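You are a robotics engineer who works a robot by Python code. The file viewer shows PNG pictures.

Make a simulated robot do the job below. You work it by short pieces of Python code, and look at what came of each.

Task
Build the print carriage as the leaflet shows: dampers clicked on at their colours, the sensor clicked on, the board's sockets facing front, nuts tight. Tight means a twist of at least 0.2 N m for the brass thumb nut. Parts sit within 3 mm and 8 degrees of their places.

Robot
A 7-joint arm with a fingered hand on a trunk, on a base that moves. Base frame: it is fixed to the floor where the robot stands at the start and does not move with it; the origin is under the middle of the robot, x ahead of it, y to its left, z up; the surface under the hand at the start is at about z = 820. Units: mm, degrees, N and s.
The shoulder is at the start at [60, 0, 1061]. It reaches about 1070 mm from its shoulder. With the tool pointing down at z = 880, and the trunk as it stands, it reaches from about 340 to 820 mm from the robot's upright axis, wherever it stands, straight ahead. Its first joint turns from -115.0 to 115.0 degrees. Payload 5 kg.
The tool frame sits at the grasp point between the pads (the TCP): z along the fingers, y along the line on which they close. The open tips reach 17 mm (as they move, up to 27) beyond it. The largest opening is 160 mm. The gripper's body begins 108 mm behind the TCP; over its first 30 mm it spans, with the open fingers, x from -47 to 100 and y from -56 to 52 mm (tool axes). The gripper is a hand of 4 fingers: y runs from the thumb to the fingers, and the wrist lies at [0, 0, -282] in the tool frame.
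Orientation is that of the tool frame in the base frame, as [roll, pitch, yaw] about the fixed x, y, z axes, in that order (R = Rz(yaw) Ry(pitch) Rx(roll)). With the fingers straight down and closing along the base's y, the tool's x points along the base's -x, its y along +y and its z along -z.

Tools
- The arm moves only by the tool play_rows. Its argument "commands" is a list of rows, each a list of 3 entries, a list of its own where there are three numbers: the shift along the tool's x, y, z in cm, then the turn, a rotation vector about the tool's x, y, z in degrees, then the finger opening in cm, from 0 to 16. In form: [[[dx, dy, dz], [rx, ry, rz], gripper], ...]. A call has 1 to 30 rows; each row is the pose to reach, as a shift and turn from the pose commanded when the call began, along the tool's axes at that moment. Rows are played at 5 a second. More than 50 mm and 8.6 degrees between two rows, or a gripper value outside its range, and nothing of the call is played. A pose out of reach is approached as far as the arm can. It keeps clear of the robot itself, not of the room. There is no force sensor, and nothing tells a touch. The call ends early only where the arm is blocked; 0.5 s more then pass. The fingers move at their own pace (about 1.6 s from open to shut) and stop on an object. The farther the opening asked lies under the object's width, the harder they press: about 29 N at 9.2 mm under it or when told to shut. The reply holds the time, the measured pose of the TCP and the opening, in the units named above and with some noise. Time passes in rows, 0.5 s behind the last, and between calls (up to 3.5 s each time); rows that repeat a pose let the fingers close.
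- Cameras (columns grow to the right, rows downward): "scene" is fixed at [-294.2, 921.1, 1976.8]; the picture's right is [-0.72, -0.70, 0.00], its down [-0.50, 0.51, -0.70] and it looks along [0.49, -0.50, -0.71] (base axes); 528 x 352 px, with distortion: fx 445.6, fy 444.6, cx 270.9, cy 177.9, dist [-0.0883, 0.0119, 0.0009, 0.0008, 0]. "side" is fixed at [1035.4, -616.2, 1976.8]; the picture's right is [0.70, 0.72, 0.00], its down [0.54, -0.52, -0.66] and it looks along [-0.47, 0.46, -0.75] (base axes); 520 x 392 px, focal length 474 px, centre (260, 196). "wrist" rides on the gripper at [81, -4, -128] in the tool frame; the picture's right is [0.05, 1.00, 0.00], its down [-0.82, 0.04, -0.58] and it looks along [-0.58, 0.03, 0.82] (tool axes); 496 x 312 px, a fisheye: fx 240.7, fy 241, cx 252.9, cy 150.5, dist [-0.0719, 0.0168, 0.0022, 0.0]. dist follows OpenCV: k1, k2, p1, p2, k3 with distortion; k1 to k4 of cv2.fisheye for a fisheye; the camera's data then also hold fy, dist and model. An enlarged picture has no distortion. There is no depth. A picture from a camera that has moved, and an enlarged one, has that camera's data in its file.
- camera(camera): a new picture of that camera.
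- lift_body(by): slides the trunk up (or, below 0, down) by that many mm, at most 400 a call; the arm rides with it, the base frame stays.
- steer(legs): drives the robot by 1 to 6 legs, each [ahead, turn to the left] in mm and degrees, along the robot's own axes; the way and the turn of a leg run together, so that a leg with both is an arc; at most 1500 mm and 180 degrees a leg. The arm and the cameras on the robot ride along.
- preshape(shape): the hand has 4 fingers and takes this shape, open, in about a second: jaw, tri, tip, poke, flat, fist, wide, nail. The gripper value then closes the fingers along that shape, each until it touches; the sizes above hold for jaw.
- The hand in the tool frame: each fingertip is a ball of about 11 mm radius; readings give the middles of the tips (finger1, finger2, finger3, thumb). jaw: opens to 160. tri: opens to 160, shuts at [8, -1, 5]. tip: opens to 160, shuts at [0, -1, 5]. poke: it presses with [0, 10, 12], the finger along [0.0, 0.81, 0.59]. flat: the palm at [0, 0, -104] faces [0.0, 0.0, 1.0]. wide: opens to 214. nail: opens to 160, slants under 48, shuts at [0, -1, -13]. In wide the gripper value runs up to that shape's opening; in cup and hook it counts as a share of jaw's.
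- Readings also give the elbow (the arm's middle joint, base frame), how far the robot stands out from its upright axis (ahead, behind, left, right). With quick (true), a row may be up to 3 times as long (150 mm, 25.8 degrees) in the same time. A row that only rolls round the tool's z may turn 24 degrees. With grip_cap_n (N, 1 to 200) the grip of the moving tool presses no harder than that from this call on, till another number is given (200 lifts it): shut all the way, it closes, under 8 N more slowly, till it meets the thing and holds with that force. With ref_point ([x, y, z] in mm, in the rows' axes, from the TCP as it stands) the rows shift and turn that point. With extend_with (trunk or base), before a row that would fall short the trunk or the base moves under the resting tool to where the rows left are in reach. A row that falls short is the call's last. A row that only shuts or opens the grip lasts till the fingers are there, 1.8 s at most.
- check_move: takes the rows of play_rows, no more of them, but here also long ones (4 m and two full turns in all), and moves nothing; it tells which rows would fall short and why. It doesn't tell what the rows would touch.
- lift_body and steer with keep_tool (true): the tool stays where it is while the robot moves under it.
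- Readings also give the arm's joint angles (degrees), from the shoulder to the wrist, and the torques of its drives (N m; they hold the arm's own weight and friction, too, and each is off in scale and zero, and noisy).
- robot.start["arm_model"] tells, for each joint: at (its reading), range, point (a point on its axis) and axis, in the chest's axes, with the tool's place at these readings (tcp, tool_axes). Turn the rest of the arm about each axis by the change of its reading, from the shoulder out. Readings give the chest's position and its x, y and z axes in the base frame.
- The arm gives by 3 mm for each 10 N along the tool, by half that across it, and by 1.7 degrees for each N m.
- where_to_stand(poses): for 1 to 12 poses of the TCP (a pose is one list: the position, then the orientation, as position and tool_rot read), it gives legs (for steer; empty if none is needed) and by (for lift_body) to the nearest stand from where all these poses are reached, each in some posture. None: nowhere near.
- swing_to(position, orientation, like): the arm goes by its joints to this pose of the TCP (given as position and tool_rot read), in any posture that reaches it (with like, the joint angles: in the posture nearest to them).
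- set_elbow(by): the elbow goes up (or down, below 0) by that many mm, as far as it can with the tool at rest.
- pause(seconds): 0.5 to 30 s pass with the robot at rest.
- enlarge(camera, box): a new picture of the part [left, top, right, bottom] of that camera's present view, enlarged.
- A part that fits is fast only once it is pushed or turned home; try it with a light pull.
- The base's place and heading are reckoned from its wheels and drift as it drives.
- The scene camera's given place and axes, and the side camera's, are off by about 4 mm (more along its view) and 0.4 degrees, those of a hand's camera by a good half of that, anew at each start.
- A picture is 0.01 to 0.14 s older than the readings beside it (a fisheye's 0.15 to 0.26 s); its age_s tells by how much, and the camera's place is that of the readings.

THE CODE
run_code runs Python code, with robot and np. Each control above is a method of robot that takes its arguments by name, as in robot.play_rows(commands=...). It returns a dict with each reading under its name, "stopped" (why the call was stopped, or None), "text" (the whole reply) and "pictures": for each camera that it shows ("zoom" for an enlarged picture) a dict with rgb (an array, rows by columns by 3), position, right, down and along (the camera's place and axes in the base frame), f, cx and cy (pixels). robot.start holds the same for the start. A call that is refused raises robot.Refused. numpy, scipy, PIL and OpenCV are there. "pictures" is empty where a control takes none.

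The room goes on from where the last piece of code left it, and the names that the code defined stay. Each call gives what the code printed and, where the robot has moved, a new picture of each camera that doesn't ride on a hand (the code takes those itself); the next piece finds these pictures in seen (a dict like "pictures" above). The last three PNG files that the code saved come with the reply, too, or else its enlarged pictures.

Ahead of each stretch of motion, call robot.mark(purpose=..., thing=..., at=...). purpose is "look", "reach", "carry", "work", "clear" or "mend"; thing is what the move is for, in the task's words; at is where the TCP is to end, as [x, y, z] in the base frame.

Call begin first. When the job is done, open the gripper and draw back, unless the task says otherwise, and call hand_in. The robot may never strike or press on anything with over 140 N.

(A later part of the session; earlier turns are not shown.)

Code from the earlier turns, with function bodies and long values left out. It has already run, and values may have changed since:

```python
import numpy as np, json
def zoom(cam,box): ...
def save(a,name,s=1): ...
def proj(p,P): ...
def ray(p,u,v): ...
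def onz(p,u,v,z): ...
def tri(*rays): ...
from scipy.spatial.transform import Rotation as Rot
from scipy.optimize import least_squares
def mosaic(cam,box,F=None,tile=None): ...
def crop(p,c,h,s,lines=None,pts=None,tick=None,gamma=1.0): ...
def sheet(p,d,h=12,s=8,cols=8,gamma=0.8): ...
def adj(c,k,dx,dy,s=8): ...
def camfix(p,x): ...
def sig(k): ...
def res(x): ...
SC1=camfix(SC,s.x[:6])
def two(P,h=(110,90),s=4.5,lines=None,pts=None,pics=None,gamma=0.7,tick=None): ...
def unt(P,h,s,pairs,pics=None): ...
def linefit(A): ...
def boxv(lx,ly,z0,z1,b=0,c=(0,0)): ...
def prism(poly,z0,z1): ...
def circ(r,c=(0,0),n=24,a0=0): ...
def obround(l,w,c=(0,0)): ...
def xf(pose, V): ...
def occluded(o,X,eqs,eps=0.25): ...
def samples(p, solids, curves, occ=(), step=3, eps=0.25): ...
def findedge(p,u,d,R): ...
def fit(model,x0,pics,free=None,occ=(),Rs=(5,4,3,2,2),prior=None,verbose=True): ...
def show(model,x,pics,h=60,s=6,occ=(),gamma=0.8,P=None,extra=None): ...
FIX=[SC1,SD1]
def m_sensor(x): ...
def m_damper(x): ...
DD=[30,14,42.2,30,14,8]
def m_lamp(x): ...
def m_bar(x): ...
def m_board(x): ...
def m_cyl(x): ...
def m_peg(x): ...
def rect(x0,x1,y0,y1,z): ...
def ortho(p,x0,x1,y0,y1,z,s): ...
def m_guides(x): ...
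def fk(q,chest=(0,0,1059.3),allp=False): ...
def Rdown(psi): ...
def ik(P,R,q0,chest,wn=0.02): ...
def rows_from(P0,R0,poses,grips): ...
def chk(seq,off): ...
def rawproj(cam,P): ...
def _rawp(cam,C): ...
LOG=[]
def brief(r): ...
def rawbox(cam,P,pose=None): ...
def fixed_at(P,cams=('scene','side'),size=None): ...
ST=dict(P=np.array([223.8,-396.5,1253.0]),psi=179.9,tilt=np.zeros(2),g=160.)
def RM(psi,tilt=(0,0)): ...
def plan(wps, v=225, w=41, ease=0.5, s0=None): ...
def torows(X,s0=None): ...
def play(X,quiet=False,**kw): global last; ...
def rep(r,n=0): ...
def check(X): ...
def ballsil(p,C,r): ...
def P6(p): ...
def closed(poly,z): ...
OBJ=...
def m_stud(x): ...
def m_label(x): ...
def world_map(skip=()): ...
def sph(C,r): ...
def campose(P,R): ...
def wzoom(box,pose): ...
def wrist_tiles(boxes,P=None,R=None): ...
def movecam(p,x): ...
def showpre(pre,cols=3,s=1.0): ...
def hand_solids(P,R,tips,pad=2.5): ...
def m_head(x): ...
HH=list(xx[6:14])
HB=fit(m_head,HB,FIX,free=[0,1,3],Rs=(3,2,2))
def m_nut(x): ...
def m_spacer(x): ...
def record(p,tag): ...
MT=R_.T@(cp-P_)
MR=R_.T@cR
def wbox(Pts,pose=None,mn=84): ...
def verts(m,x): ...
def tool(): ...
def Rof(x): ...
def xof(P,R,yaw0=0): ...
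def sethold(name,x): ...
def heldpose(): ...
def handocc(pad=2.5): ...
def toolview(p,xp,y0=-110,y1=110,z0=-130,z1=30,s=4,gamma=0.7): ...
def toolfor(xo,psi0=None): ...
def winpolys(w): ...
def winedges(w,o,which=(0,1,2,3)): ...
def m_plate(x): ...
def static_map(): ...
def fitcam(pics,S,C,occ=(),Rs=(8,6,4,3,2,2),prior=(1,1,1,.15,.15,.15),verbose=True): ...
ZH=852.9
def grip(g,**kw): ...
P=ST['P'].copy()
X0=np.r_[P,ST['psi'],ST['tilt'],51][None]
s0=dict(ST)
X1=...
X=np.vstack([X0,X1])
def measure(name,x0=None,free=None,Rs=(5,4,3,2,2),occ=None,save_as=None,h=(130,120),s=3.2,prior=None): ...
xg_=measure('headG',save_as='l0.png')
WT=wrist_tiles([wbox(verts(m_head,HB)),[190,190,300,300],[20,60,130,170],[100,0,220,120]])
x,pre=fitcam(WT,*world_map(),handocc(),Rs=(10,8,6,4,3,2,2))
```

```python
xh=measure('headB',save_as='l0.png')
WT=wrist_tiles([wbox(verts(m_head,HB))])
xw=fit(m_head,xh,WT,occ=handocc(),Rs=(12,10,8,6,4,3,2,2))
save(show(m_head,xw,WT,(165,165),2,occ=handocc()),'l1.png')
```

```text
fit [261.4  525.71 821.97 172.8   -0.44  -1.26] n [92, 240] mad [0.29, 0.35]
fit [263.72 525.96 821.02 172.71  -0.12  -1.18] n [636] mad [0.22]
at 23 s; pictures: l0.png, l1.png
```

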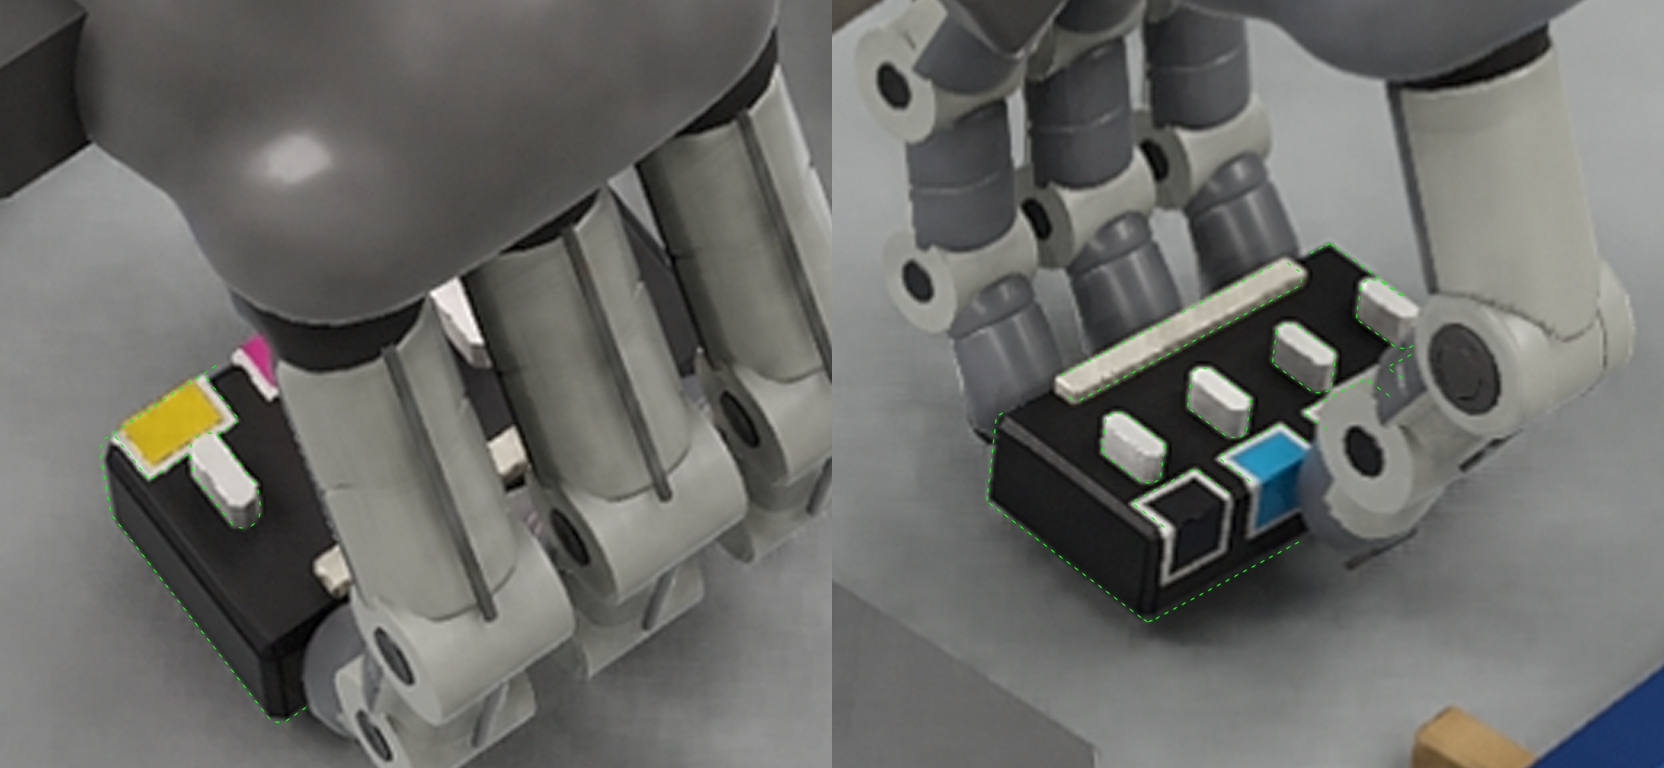

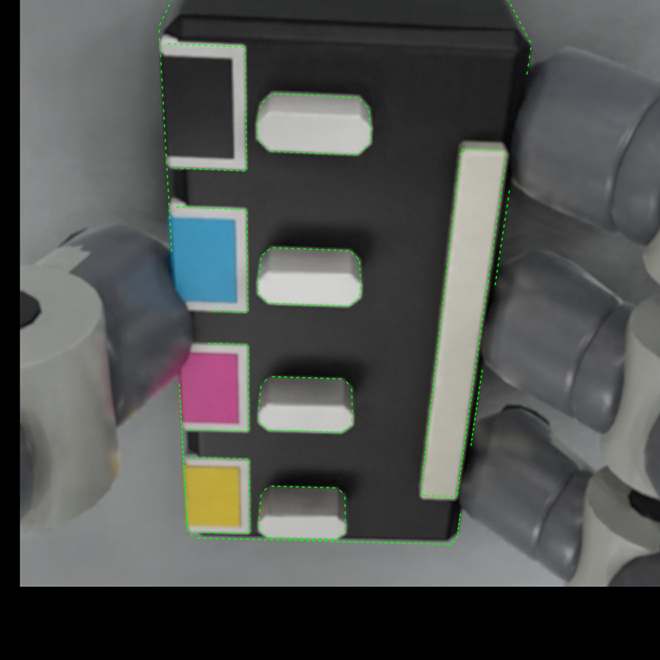

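```python
sethold('headB',xw)
goal=toolfor([229.3+0.7,259.5-0.6,ZH+10.5,0,0.15,0.4]);print(goal)
P=ST['P']
X=plan([dict(P=[P[0],P[1],900],v=150,r=20),dict(P=[P[0],P[1]-10,995],psi=235,r=50),dict(P=[goal['P'][0],goal['P'][1],995],psi=goal['psi']+3,tilt=goal['tilt'],r=25),dict(goal,P=goal['P']+[0,0,60],r=20),dict(goal,v=120)],w=42.5)
if check(X):
    robot.mark(purpose='carry',thing='black print head',at=[230,259,880]);r=play(X)
```

```text
{'P': array([230.75404892, 259.22386469, 891.39179555]), 'psi': np.float64(90.05434714947887), 'tilt': array([ 0.17976442, -0.78911425])}
28 every row is in reach
rows 28 t 28.6 cmd [230.8 259.2 891.4] psi 90.1 g 37.0 | read-cmd [-0.5  2.8 -0.4] rot [-0.18  0.19  0.44] grip 41.5
  tips [[30.4, 31.1, 5.8], [0.2, 31.1, 6.3], [-29.9, 31.3, 5.6], [0.2, -32.7, 4.0]] 
  q [-5.1, 24.5, 40.8, 131.9, -40.8, 37.7, 59.8] tau [0.19, -17.1, 3.07, -6.42, -0.03, -0.17, -0.04] cz 1146.5
at 29 s; pictures: scene, side
```

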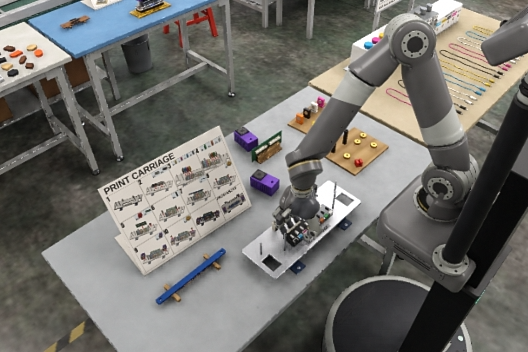

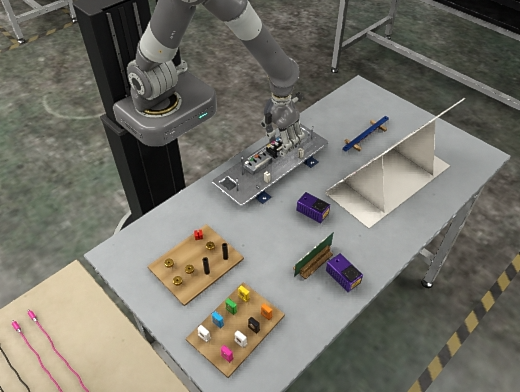

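```python
print(heldpose().round(2))
xh=measure('headB',heldpose(),save_as='l0.png',Rs=(7,5,4,3,2,2))
```

```text
[230.   258.9  863.4    0.     0.15   0.4 ]
fit [229.32 260.21 863.73   0.31  -0.37  -0.1 ] n [270, 157] mad [0.21, 0.44]
at 29 s; pictures: l0.png
```

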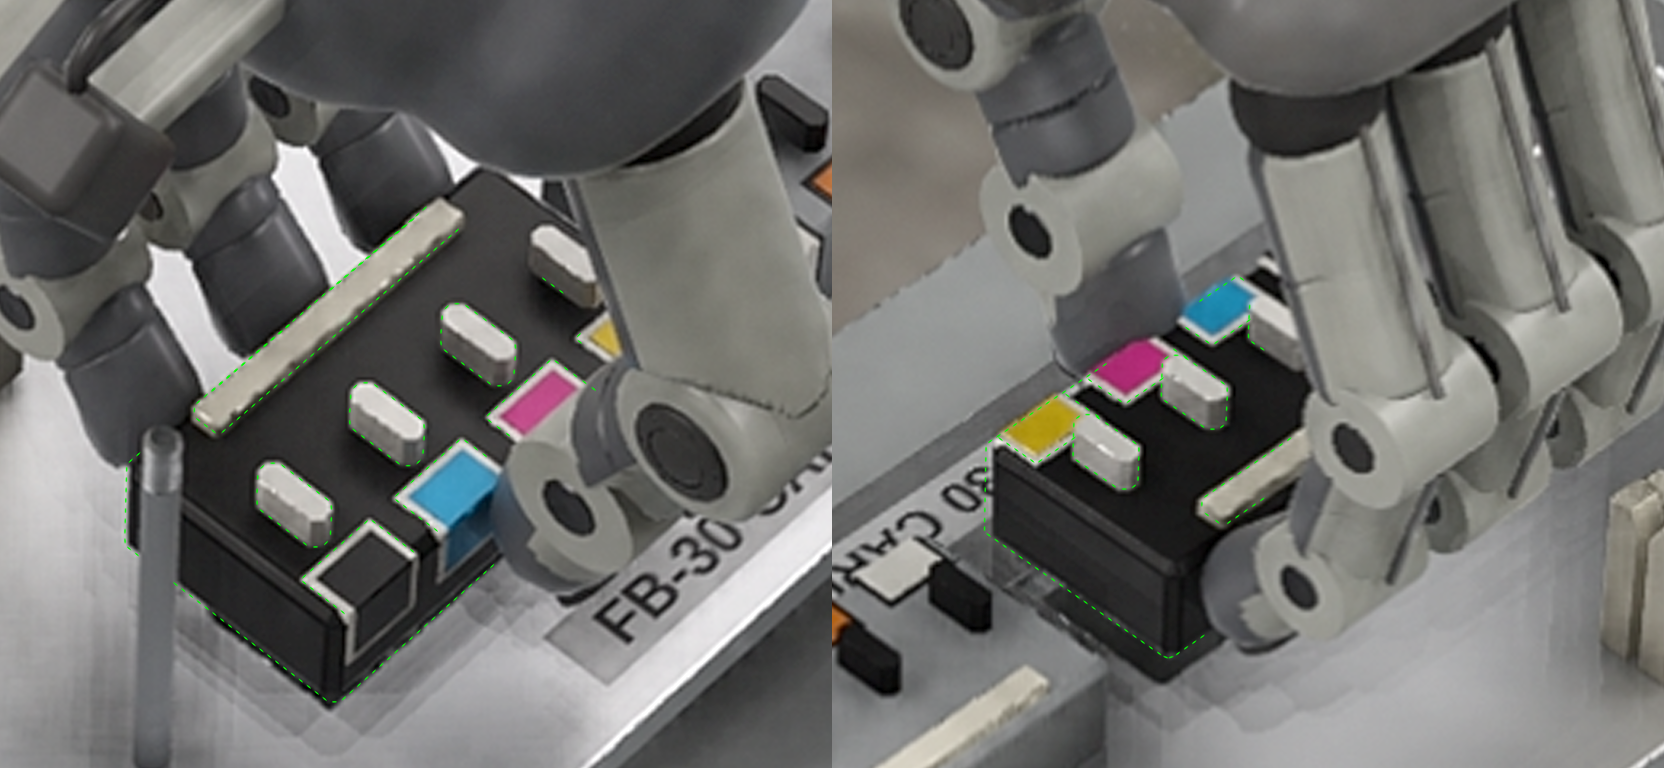

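```python
sethold('headB',xh)
g1=toolfor([229.35,259.4,ZH+8,0]);g2=toolfor([229.35,259.4,ZH-0.7,0])
r=play(plan([dict(g1,v=25,r=2),dict(g2,v=25)],ease=0.2))
```

```text
rows 4 t 29.8 cmd [230.8 258.2 879.8] psi 89.7 g 37.0 | read-cmd [-0.2  1.7 -0.1] rot [0.15 0.09 0.35] grip 41.5
  tips [[30.4, 31.1, 5.8], [0.2, 31.1, 6.3], [-29.9, 31.3, 5.6], [0.2, -32.7, 4.0]] 
  q [-5.8, 25.5, 39.4, 132.6, -41.5, 35.1, 61.9] tau [0.19, -16.95, 2.39, -5.45, -0.04, 0.21, -0.05] cz 1146.6
at 30 s; pictures: scene, side
```

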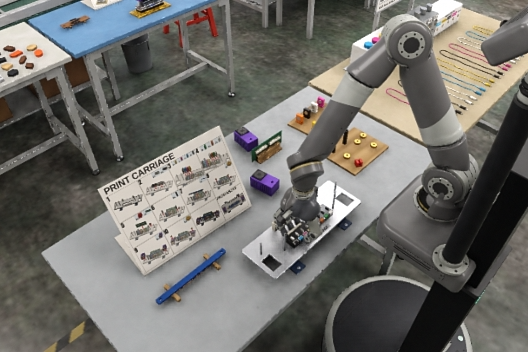

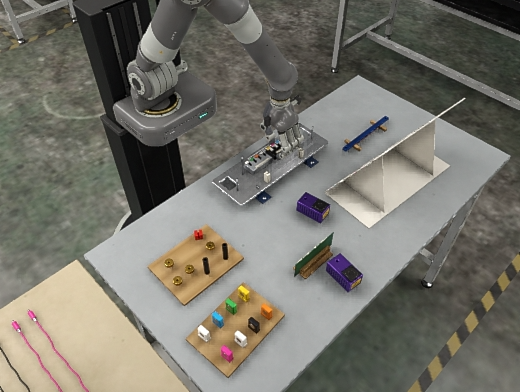

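```python
xh=measure('headB',heldpose(),save_as='l0.png',Rs=(7,5,4,3,2,2))
```

```text
fit [229.03 258.94 853.37  -0.06   0.5   -0.43] n [268, 143] mad [0.23, 0.35]
at 30 s; pictures: l0.png
```

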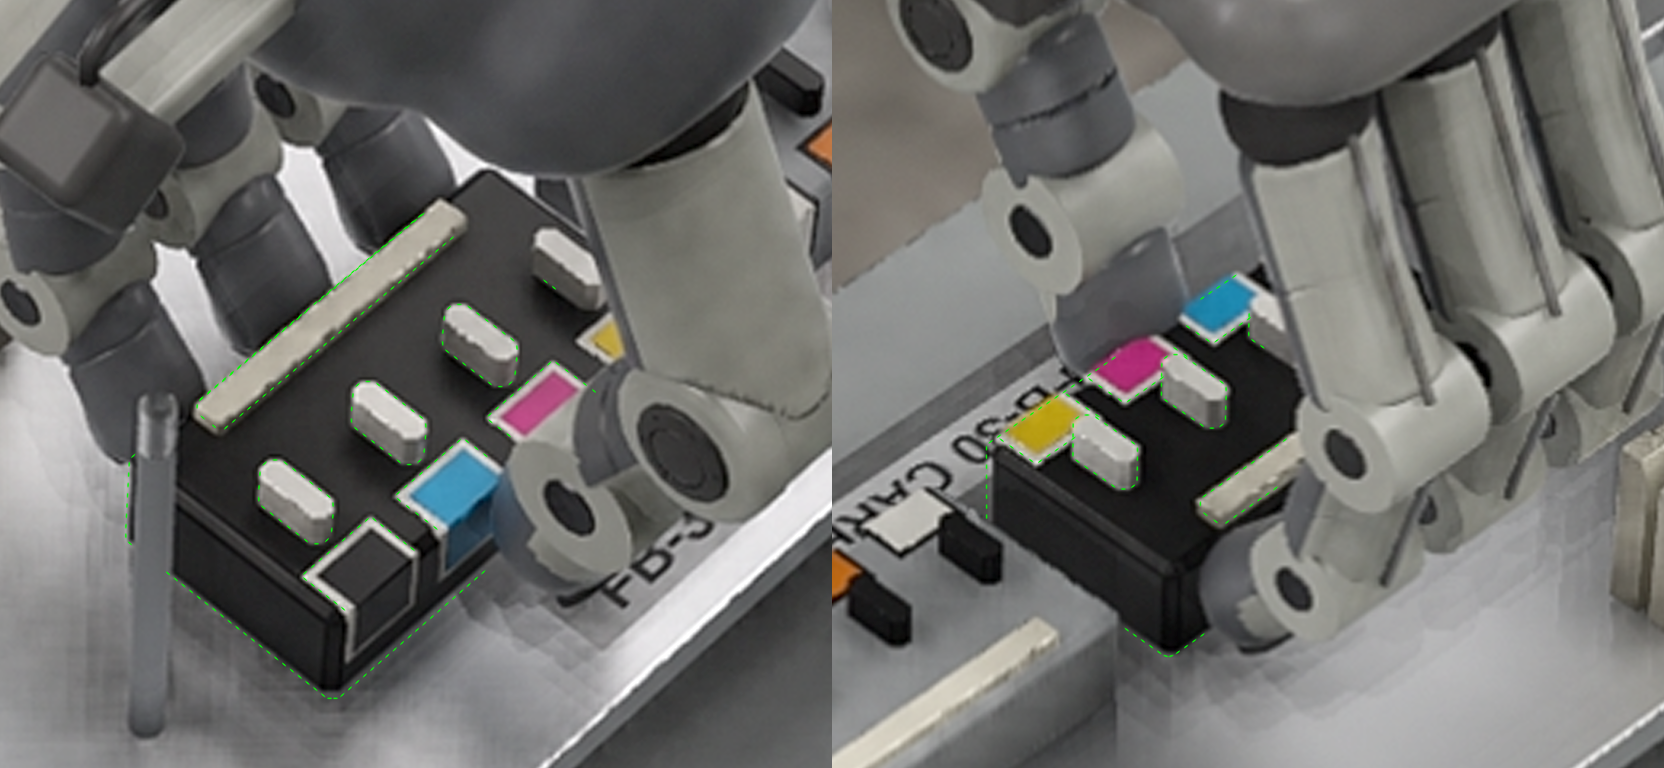

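```python
OBJ['headB']=(m_head,xh);WOPEN=[1,3]
def release(g,wps,**kw):
    X0=np.r_[ST['P'],ST['psi'],ST['tilt'],g][None];s0=dict(ST);s0['g']=g
    return np.vstack([X0,plan(wps,s0=s0,**kw)])
def shape(name):
    global last
    r=robot.preshape(shape=name);last=r;ST['g']=160.;LOG.append((dict(ST),{k:v for k,v in r.items() if k!='pictures'}));rep(r)
P=ST['P'].copy()
X=release(51,[dict(P=[P[0],P[1],925],v=130,r=10),dict(P=[P[0]+10,P[1]-5,985],r=45),dict(P=[330,130,990],tilt=[0,0],g=90)])
if check(X):
    robot.mark(purpose='clear',thing='black print head',at=[330,130,990]);play(X)
    robot.mark(purpose='reach',thing='yellow damper',at=[547,-201,900]);shape('tip')
```

```text
10 every row is in reach
rows 10 t 32.8 cmd [330. 130. 990.] psi 89.7 g 90.0 | read-cmd [0.9 1.  1.8] rot [-0.1  -0.1   0.25] grip 90.2
  tips [[29.6, 54.4, 6.9], [0.4, 54.9, 6.5], [-30.4, 54.8, 7.3], [-0.1, -56.4, 4.5]] 
  q [24.1, 13.5, 46.5, 124.9, -27.9, 54.1, 16.6] tau [-0.09, -13.69, 1.35, -8.89, -0.11, -0.19, -0.1] cz 1146.4
rows 0 t 33.7 cmd [330. 130. 990.] psi 89.7 g 160.0 | read-cmd [0.8 1.1 1.7] rot [-0.2  -0.2   0.25] grip 160.0
  tips [[30.1, 118.0, -9.1], [0.0, 90.6, 7.3], [-30.3, 122.2, -11.6], [0.1, -89.8, 5.6]] 
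  q [24.0, 13.5, 46.5, 125.0, -28.0, 54.1, 16.8] tau [0.19, -13.43, 1.57, -9.19, -0.03, -0.16, -0.11] cz 1146.4
at 34 s; pictures: scene, side
```

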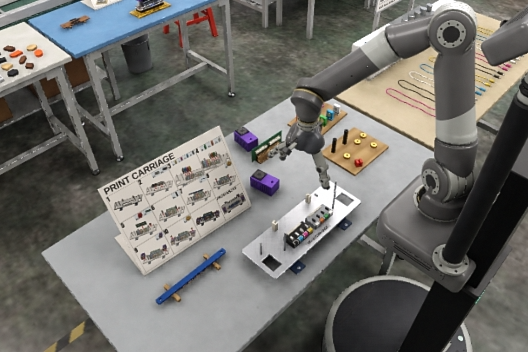

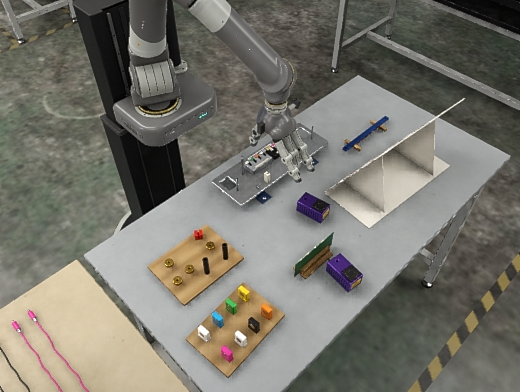

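```python
xd=OBJ['dY'][1]
X=plan([dict(P=[xd[0],xd[1],965],psi=95,g=46,r=70),dict(P=[xd[0],xd[1],897],v=140)])
if check(X): r=play(X)
```

```text
13 every row is in reach
rows 13 t 36.8 cmd [ 546.8 -201.3  897. ] psi 95.0 g 46.0 | read-cmd [-0.2  1.8  1.6] rot [-0.13  0.29 -0.2 ] grip 44.6
  tips [[30.0, 123.8, -13.6], [0.4, 30.9, 6.0], [-30.2, 123.8, -13.1], [-0.1, -36.2, 4.0]] 
  q [38.0, 49.8, 31.0, 81.9, -46.5, 66.0, -22.8] tau [0.68, -30.54, 5.25, -9.01, 0.07, -0.21, -0.04] cz 1146.1
at 37 s; pictures: scene, side
```

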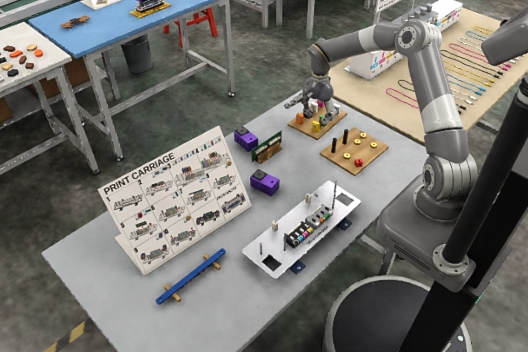

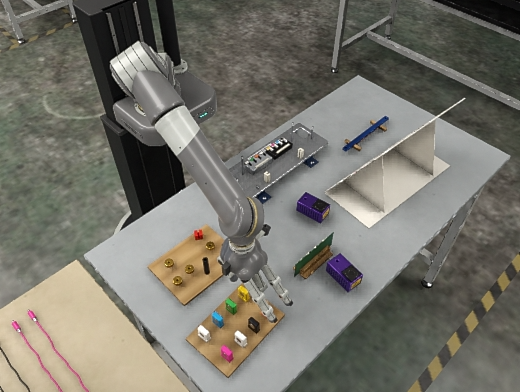

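```python
def hand_solids(P,R,tips,pad=2.0):
    S=[]
    for i,t in enumerate(np.array(tips,float)):
        th=i==3;sg=-1 if th else 1;r=(12 if th else 10)+pad
        base=np.array([[30,0,-30,0][i],sg*(28 if th else 26),-116.]);d=t-base;L=np.linalg.norm(d);n=np.array([0,d[2],-d[1]])/np.hypot(d[1],d[2])*sg
        Lt=(138 if th else 140);bow=0.5*np.sqrt(max(Lt**2-L**2,0))*0.97
        k1=base+d*0.54+n*bow;k2=base+d*(0.80 if th else 0.835)+n*bow*0.52
        S+=[np.vstack([sph(base,r+6),sph(k1,r+4)]),np.vstack([sph(k1,r+4),sph(k2,r+3.5)]),np.vstack([sph(k2,r+1),sph(t,r)])]
    S.append(boxv(92,112,-170,-113,3))
    return [P+V@R.T for V in S]
w=robot.camera(camera='wrist')['pictures']['wrist'];save(w['rgb'],'l2.png',2.2)
WT=wrist_tiles([wbox(verts(m_damper,xd)),[200,180,310,290],[40,90,160,210],[300,100,420,220]])
x,pre=fitcam(WT,*world_map(),handocc(),Rs=(10,8,6,4,3,2,2));record(WT[0],'hoverY')
save(showpre(pre,4,0.95),'l1.png')
def toolerr(p):
    Rc_=np.stack([p['right'],p['down'],p['along']],1);R=Rc_@MR.T;P=p['position']-R@MT
    return (P-ST['P']).round(2),np.degrees(Rot.from_matrix(R@tool()[1].T).as_rotvec()).round(2)
print(toolerr(WT[0]))
OBJ['headB']=(m_head,measure('headB',free=[0,1,2,3],x0=P6([229.1,259,852.9,0]),save_as='l0.png'))
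OBJ['headG']=(m_head,measure('headG',free=[0,1,2,3],x0=P6([229.7,159.1,852.9,0])))
```

```text
cam [ 0.18  1.94 -0.14 -0.23  0.02 -0.2 ] n [296, 300, 257, 173] mad [0.44, 0.43, 0.31, 0.22]
(array([-0.13,  1.4 ,  0.19]), array([-0.23,  0.02, -0.2 ]))
fit [229.1  259.05 852.85   0.05   0.     0.  ] n [394, 334] mad [0.33, 0.37]
fit [229.5  159.01 852.73   0.11   0.     0.  ] n [365, 362] mad [0.22, 0.27]
at 37 s; pictures: l2.png, l1.png, l0.png
```

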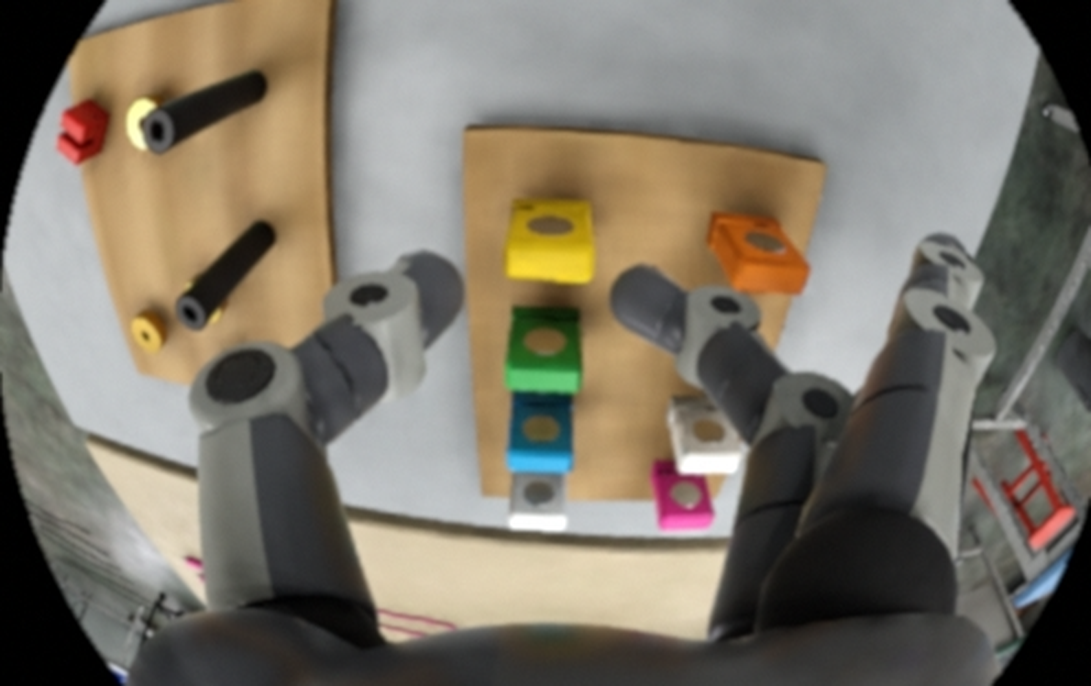

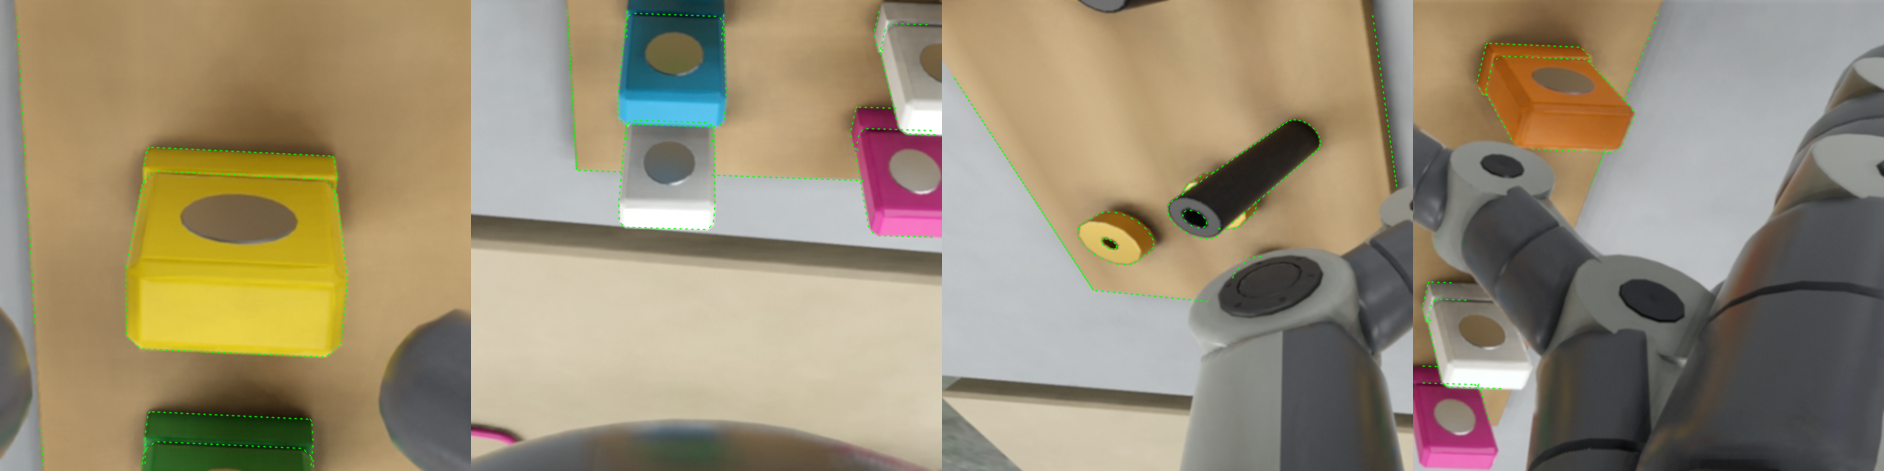

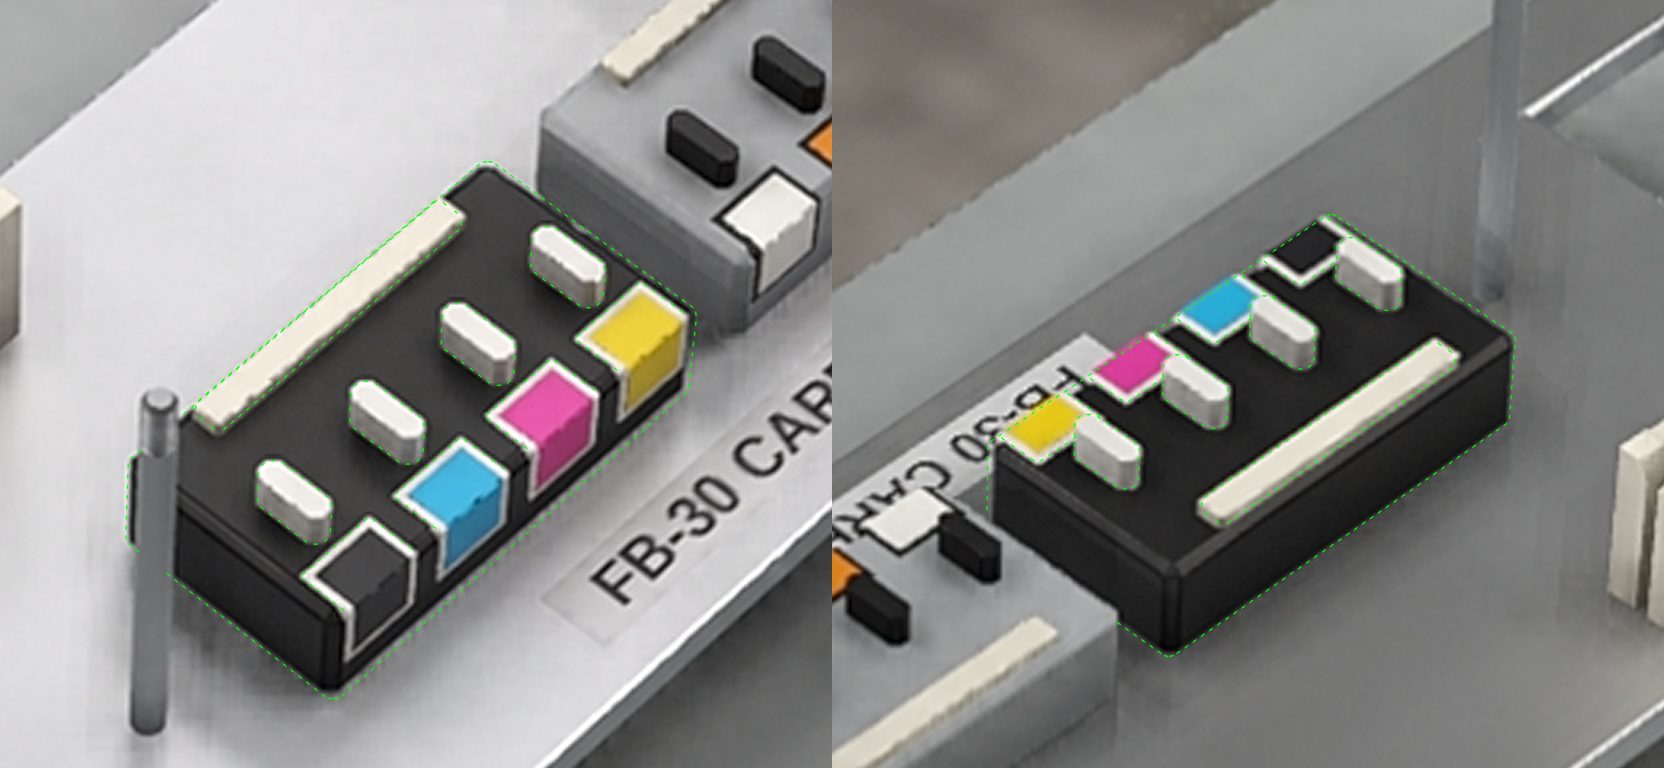

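```python
def m_damper(x):
    l,w,h,lb,wb,hb,b,dr,dz,dy=x[6:16] if len(x)>6 else DD
    a=np.linspace(0,2*np.pi,21)
    C=[xf(x[:6],np.c_[dr*np.cos(a),np.full(21,s*dy),dz+dr*np.sin(a)]) for s in(-1,1)]
    return [xf(x[:6],boxv(l,w,hb,h,b)),xf(x[:6],boxv(lb,wb,0,hb,0.3))],C
SC1.pop('lin',None);res_=[]
for k,pics in(('dY',[WT[0]]),('dC',[WT[1]]),('dO',[WT[3]])):
    x=fit(m_damper,np.r_[OBJ[k][1],30,14,42.2,29.5,13.5,8,2,7.8,25,7.3],FIX+pics,free=[0,1,3]+list(range(6,16)),Rs=(4,3,2,2),occ=[V for kk in OBJ if kk[0]=='d' and kk!=k for V in m_damper(np.r_[OBJ[kk][1],30,14,42.2,29.5,13.5,8,2,7.8,25,7.3])[0]]);res_.append(x)
    if k=='dY': save(show(m_damper,x,FIX+pics,(90,80),3.4),'l0.png')
DD=list(res_[0][6:])
```

```text
fit [ 546.86 -201.32  829.7     4.92    0.      0.     29.95   14.06   42.09   30.18   13.67    8.44    1.92    8.51   26.68    7.3 ] n [101, 134, 283] mad [0.38, 0.23, 0.09]
fit [ 555.61 -301.23  829.7     4.95    0.      0.     29.87   14.06   42.2    29.23   13.38    7.63    1.95    8.31   25.9     7.12] n [94, 136, 122] mad [0.27, 0.2, 0.12]
fit [ 626.76 -194.55  829.7     5.6     0.      0.     29.76   13.46   41.88   29.56   13.76    8.21    1.69    8.4    26.67    7.35] n [97, 138, 154] mad [0.25, 0.24, 0.19]
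at 37 s; pictures: l0.png
```

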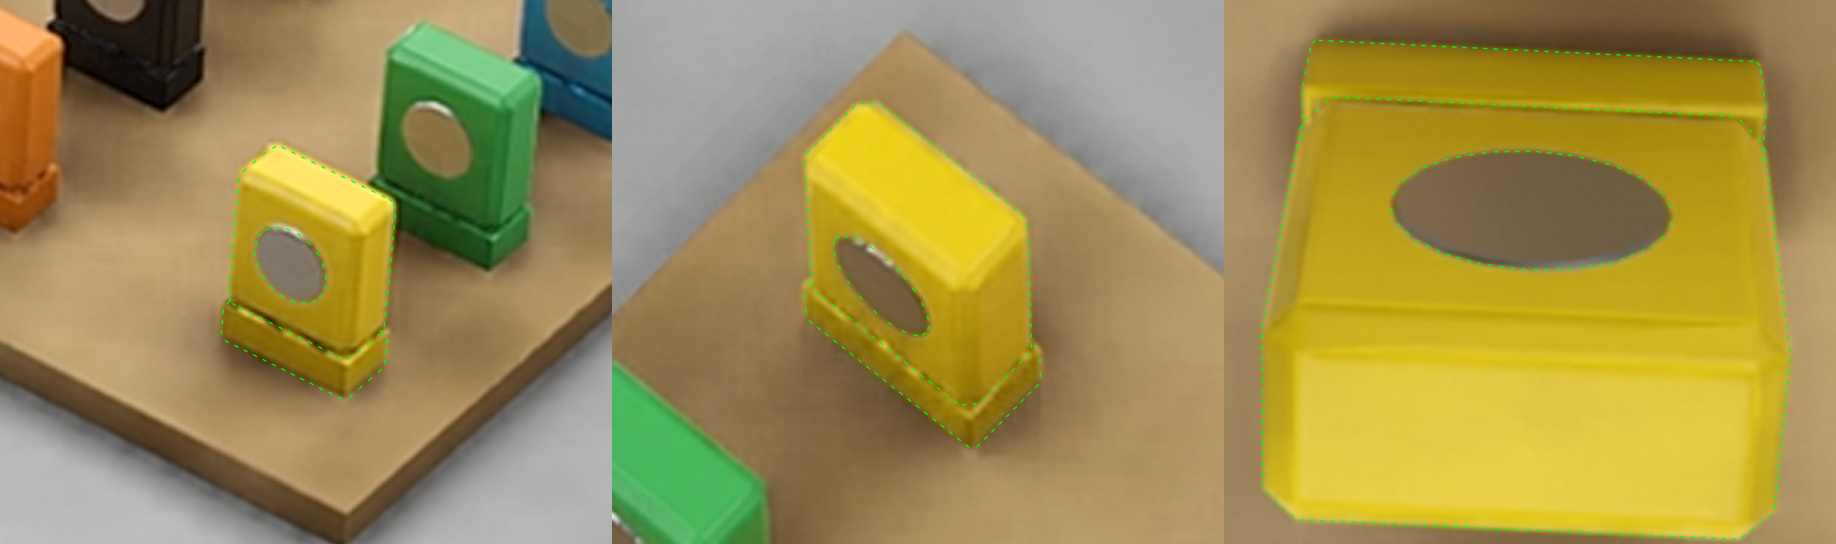

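```python
DD=[29.95,14.05,42.1,30.0,13.8,8.4,1.92,8.5,26.65,7.3]
OBJ['dY']=(m_damper,res_[0][:6].copy())
xd=OBJ['dY'][1]
robot.mark(purpose='reach',thing='yellow damper',at=[548,-203,863])
X=plan([dict(P=[xd[0]+1.1,xd[1]-1.3,862.6],psi=95.1,g=41,v=100)],ease=0.3)
r=play(np.vstack([X,np.r_[X[-1,:6],19]]))
```

```text
rows 5 t 39.3 cmd [ 548.  -202.6  862.6] psi 95.1 g 19.0 | read-cmd [0.8 1.5 1.1] rot [-0.01  0.1  -0.1 ] grip 27.4
  tips [[30.1, 109.8, -3.9], [-0.9, 20.7, 4.9], [-30.0, 104.8, 1.2], [0.3, -25.0, 2.6]] 
  q [37.5, 53.0, 30.0, 81.6, -46.5, 62.6, -21.7] tau [0.27, -30.81, 5.31, -9.03, 0.01, -0.12, -0.11] cz 1146.1
at 39 s; pictures: scene, side
```

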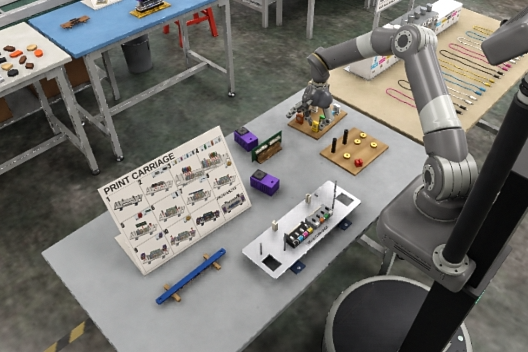

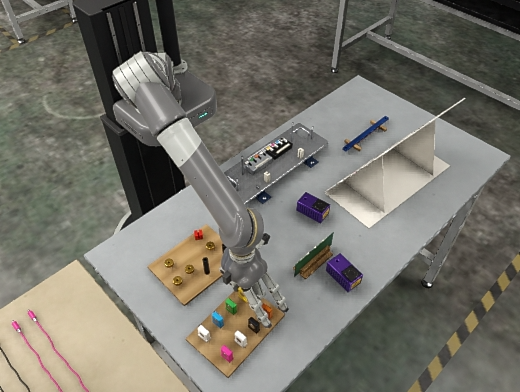

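```python
def inhand(name,x0,Rs=(12,10,8,6,4,3,2,2),save_as='l1.png',h=(150,150),s=2.4,free=None,prior=None):
    m=OBJ[name][0];W_=wrist_tiles([wbox(verts(m,x0))]);occ=handocc()
    x=fit(m,x0,W_,occ=occ,Rs=Rs,free=free,prior=prior)
    if save_as: save(show(m,x,W_,h,s,occ=occ),save_as)
    return x,W_
xw,W_=inhand('dY',xd+[0,1.4*-1,0,0,0,0])
xf_=measure('dY',save_as='l0.png',h=(80,80),s=5)
```

```text
fit [ 546.5  -202.87  831.11    5.05   -0.31    0.33] n [320] mad [0.15]
Traceback (most recent call last):
  File "code48", line 8, in <module>
    xf_=measure('dY',save_as='l0.png',h=(80,80),s=5)
  File "code36", line 5, in measure
    F=fixed_at(verts(m,x));occ=(handocc()+world_map(skip=[name])[0]) if occ is None else occ
                                          ~~~~~~~~~^^^^^^^^^^^^^
  File "code26", line 27, in world_map
    a,b=m(x);S+=a;C+=b
        ~^^^
  File "code14", line 12, in m_damper
    l,w,h,lb,wb,hb=x[6:12] if len(x)>6 else DD
    ^^^^^^^^^^^^^^
ValueError: too many values to unpack (expected 6)
at 39 s; pictures: l1.png
```

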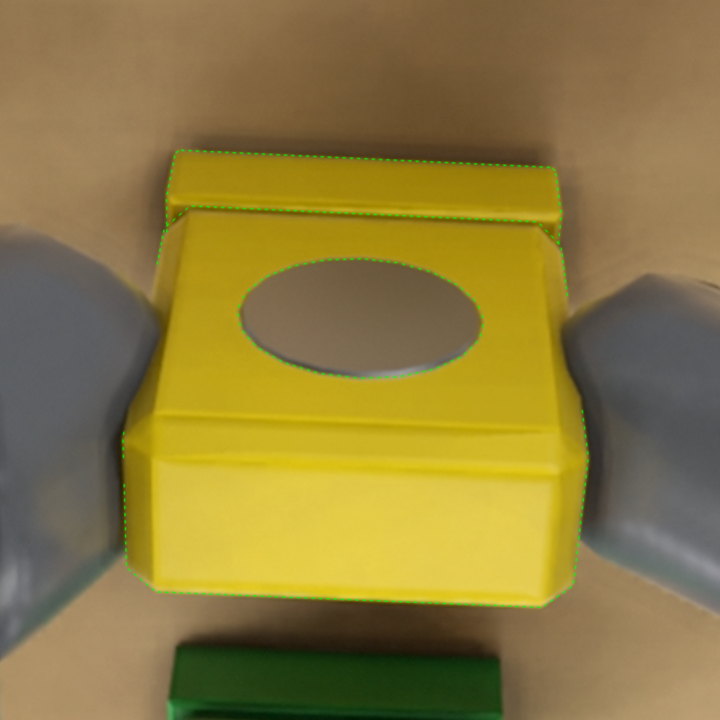

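```python
for k in OBJ:
    if k[0]=='d': OBJ[k]=(m_damper,OBJ[k][1])
xf_=measure('dY',h=(80,80),s=5)
P,R=tool();F=fixed_at(P+np.array([[x,y,z] for x in(-45,45) for y in(-50,135) for z in(-60,35)])@R.T)
tips=P+np.array(last['fingertips'])@R.T
for i,p in enumerate(F): save(crop(p,proj(p,P+R@[0,55,-10]),(200,160),2.6,lines=[proj(p,ballsil(p,t,rr)) for t,rr in zip(tips,(10,10,10,12))],gamma=0.7,tick=0),f'l{i}.png')
for k in('dO','dK'): print(OBJ[k][1].round(2));fit(m_damper,OBJ[k][1],F,occ=handocc(6)+world_map(skip=[k])[0],free=[0,1,3])
```

```text
fit [ 547.55 -201.43  830.97    5.17    0.25   -0.22] n [81, 46] mad [0.19, 0.13]
[ 626.9  -194.71  829.7     5.28    0.      0.  ]
fit [ 626.98 -194.88  829.7     4.96    0.      0.  ] n [77, 46] mad [0.4, 0.22]
[ 630.99 -244.49  829.7     4.8     0.      0.  ]
fit [ 630.97 -244.41  829.7     5.37    0.      0.  ] n [1, 124] mad [0.21, 0.35]
at 39 s; pictures: l0.png, l1.png
```

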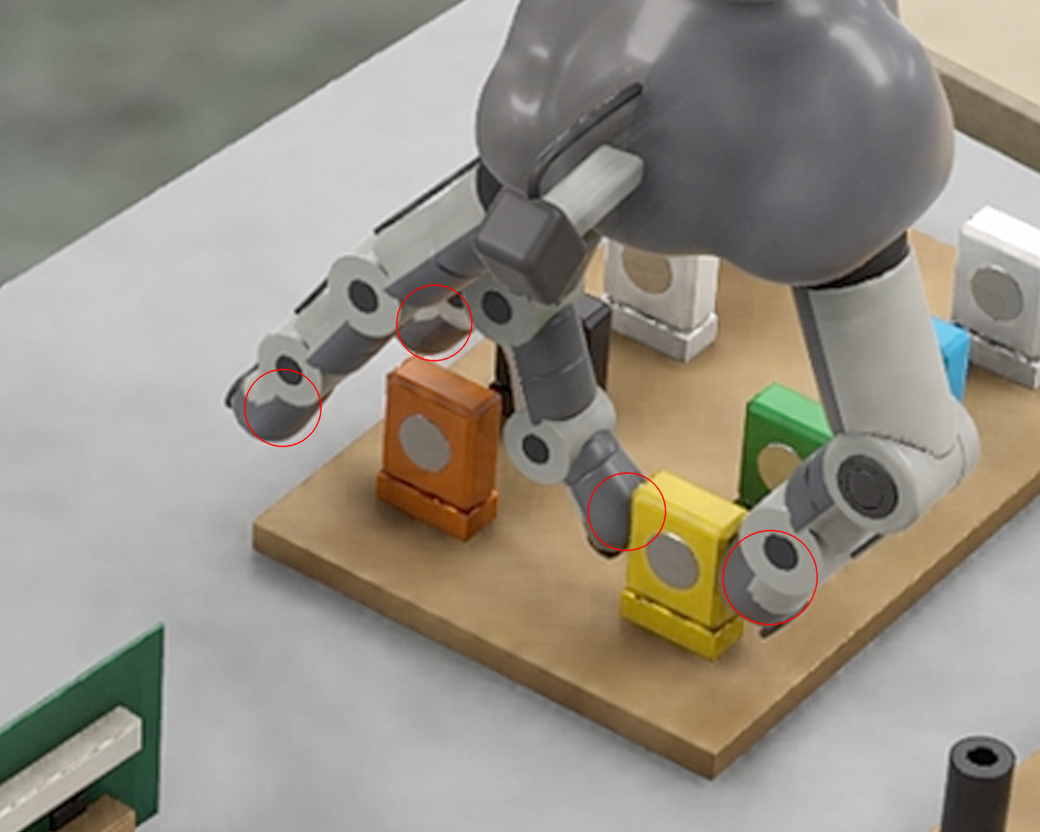

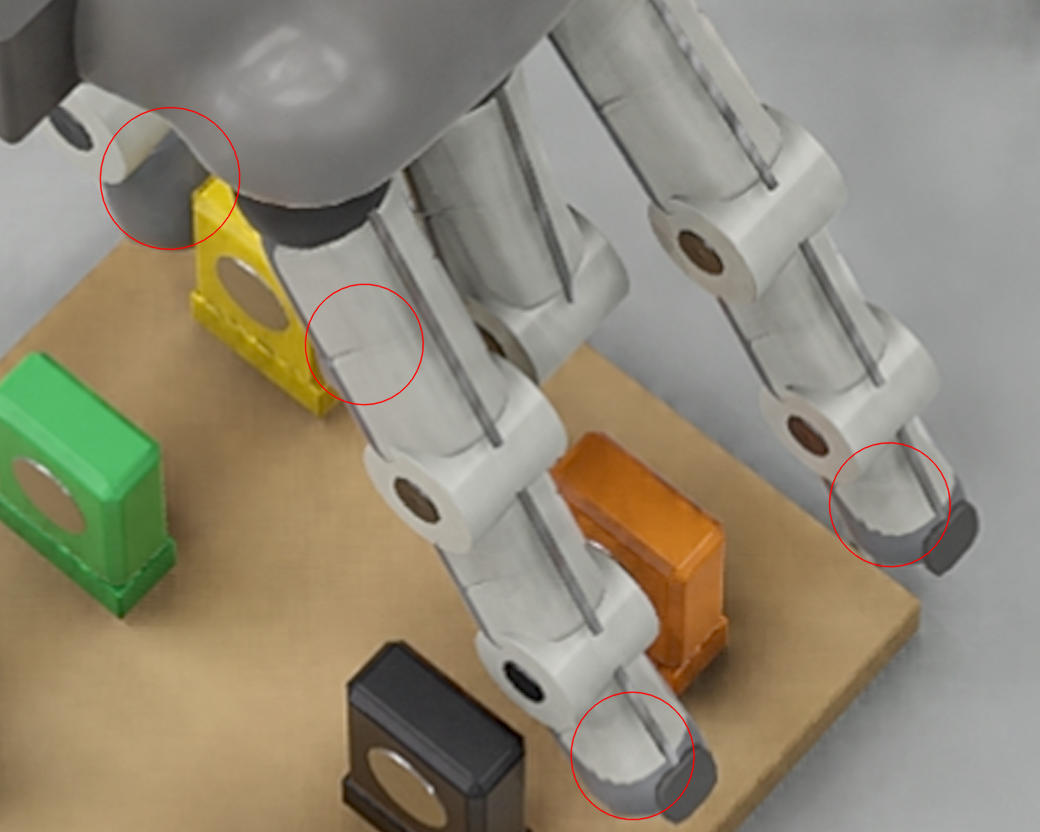

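```python
sethold('dY',xw)
def peg(head,i):
    x=OBJ[head][1];return np.r_[xf(x,[[HH[7],(-33,-11,11,33)[i],HH[3]]])[0],x[3],0,0]
OFF=np.array([-0.65,1.1,0.5,0.25,-0.3,-0.4])
def carry_damper(head,i,zt=965):
    tgt=peg(head,i);goal=toolfor(tgt+[0,0,10.5,0,0,0]-OFF);P=ST['P']
    X=plan([dict(P=[P[0],P[1],zt],r=55,v=200),dict(P=[goal['P'][0],goal['P'][1],zt+8],psi=goal['psi'],tilt=goal['tilt'],r=(50,30)),dict(goal,v=110)])
    return X,tgt
X,tgt=carry_damper('headB',0);print(tgt)
if check(X):
    robot.mark(purpose='carry',thing='yellow damper',at=[226,226,913]);r=play(X)
```

```text
Traceback (most recent call last):
  File "code50", line 10, in <module>
    X,tgt=carry_damper('headB',0);print(tgt)
          ~~~~~~~~~~~~^^^^^^^^^^^
  File "code50", line 8, in carry_damper
    X=plan([dict(P=[P[0],P[1],zt],r=55,v=200),dict(P=[goal['P'][0],goal['P'][1],zt+8],psi=goal['psi'],tilt=goal['tilt'],r=(50,30)),dict(goal,v=110)])
  File "code24", line 21, in plan
    if i<len(K)-1 and rad[i]>0:
                      ^^^^^^^^
TypeError: '>' not supported between instances of 'tuple' and 'int'
at 39 s; pictures: none, as the robot has not moved
```

```python
def joint(name,x0,boxes=None,Rs=(8,6,4,3,2,2),save_as='l0.png',h=(130,130),s=2.3,prior=(3,3,3,3,3,3),camprior=(1.2,1.2,1.2,.25,.25,.25),skip=(),F=None,W_=None,c0=None):
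    # object pose (world) and hand camera pose together
    m=OBJ[name][0];x=np.array(x0,float);x00=x.copy();c=np.zeros(6) if c0 is None else np.array(c0,float);c00=c.copy()
    V=verts(m,x)
    if W_ is None: W_=wrist_tiles([wbox(np.vstack([V,V-[0,0,14]]),mn=100)]+list(boxes or []))
    if F is None: F=fixed_at(V)
    Sm,Cm=world_map(skip=[name]+list(skip));ho=handocc()
    _,pre=fitcam([dict(p) for p in W_],Sm,Cm,ho+m(x)[0],Rs=(2,),verbose=False)
    pre=[(next(q for q in W_ if q['rgb'] is p['rgb']),X,d) for p,X,d in pre]
    for R in Rs:
        S,C=m(x);D=[];E=[]
        for p in W_[:1]+F:
            pp=camfix(p,c) if p['cam']=='wrist' else p
            ia,ib,tt,u,d=samples(pp,S,C,ho+Sm,step=3*p.get('k',1))
            if len(u): q,n,w_=findedge(p,u,d,R*p.get('k',1)*(1 if p['cam']=='wrist' else .6)+.5);D.append((p,ia,ib,tt,q,n,w_))
        for p,X,d in pre:
            q,n,w_=findedge(p,proj(camfix(p,c),X),d,R*p['k']);E.append((p,X,q,n,w_))
        def r(y,split=False):
            S,C=m(y[:6]);VV=np.vstack(list(S)+list(C));cf={id(p):camfix(p,y[6:]) for p in W_}
            o=[((proj(cf.get(id(p),p),VV[ia]*(1-tt)+VV[ib]*tt)-q)*n).sum(1)*w_/p.get('k',1) for p,ia,ib,tt,q,n,w_ in D]
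            o+=[((proj(cf[id(p)],X)-q)*n).sum(1)*w_/p['k'] for p,X,q,n,w_ in E]
            return o if split else np.concatenate(o+[np.repeat((y[:6]-x00)/np.array(prior)*0.3,9),np.repeat((y[6:]-c00)/np.array(camprior)*0.3,9)])
        sol=least_squares(r,np.r_[x,c],loss='cauchy',f_scale=max(0.25*R,0.5));x,c=sol.x[:6],sol.x[6:]
    ws=[d[-1] for d in D+E]
    print('joint',x.round(2),'cam',c.round(2),'n',[int((w>.3).sum()) for w in ws],'mad',[round(float(np.median(abs(o[w>.3]))),2) if (w>.3).any() else None for o,w in zip(r(sol.x,True),ws)])
    Wc=[camfix(p,c) for p in W_]
    if save_as:
        a=show(m,x,Wc[:1]+F,h,s,occ=ho+Sm)
        b=showpre([(camfix(p,c),X,d) for p,X,d in pre][:4],4,a.shape[1]/4/496)
        save(np.vstack([a[:,:b.shape[1]],b[:,:a.shape[1]]]),save_as)
    return x,c,Wc,F
x0=heldpose()+OFF
xj,c,Wc,F=joint('dY',x0,boxes=[[190,0,310,120],[190,190,300,300]],c0=[-0.6,1.3,0.5,-0.2,0,0])
print('target',tgt.round(2),'err',(xj-tgt).round(2))
fit(m_damper,xj,F,occ=handocc()+world_map(skip=['dY'])[0],Rs=(3,2,2))
```

```text
joint [ 547.52 -201.8   831.09    5.08   -0.44   -0.11] cam [-0.12  0.91 -0.32  0.01 -0.41  0.02] n [268, 78, 46, 111, 84, 348] mad [0.16, 0.44, 0.53, 0.28, 0.2, 0.3]
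Traceback (most recent call last):
  File "code51", line 35, in <module>
    print('target',tgt.round(2),'err',(xj-tgt).round(2))
                   ^^^
NameError: name 'tgt' is not defined
at 39 s; pictures: l0.png
```

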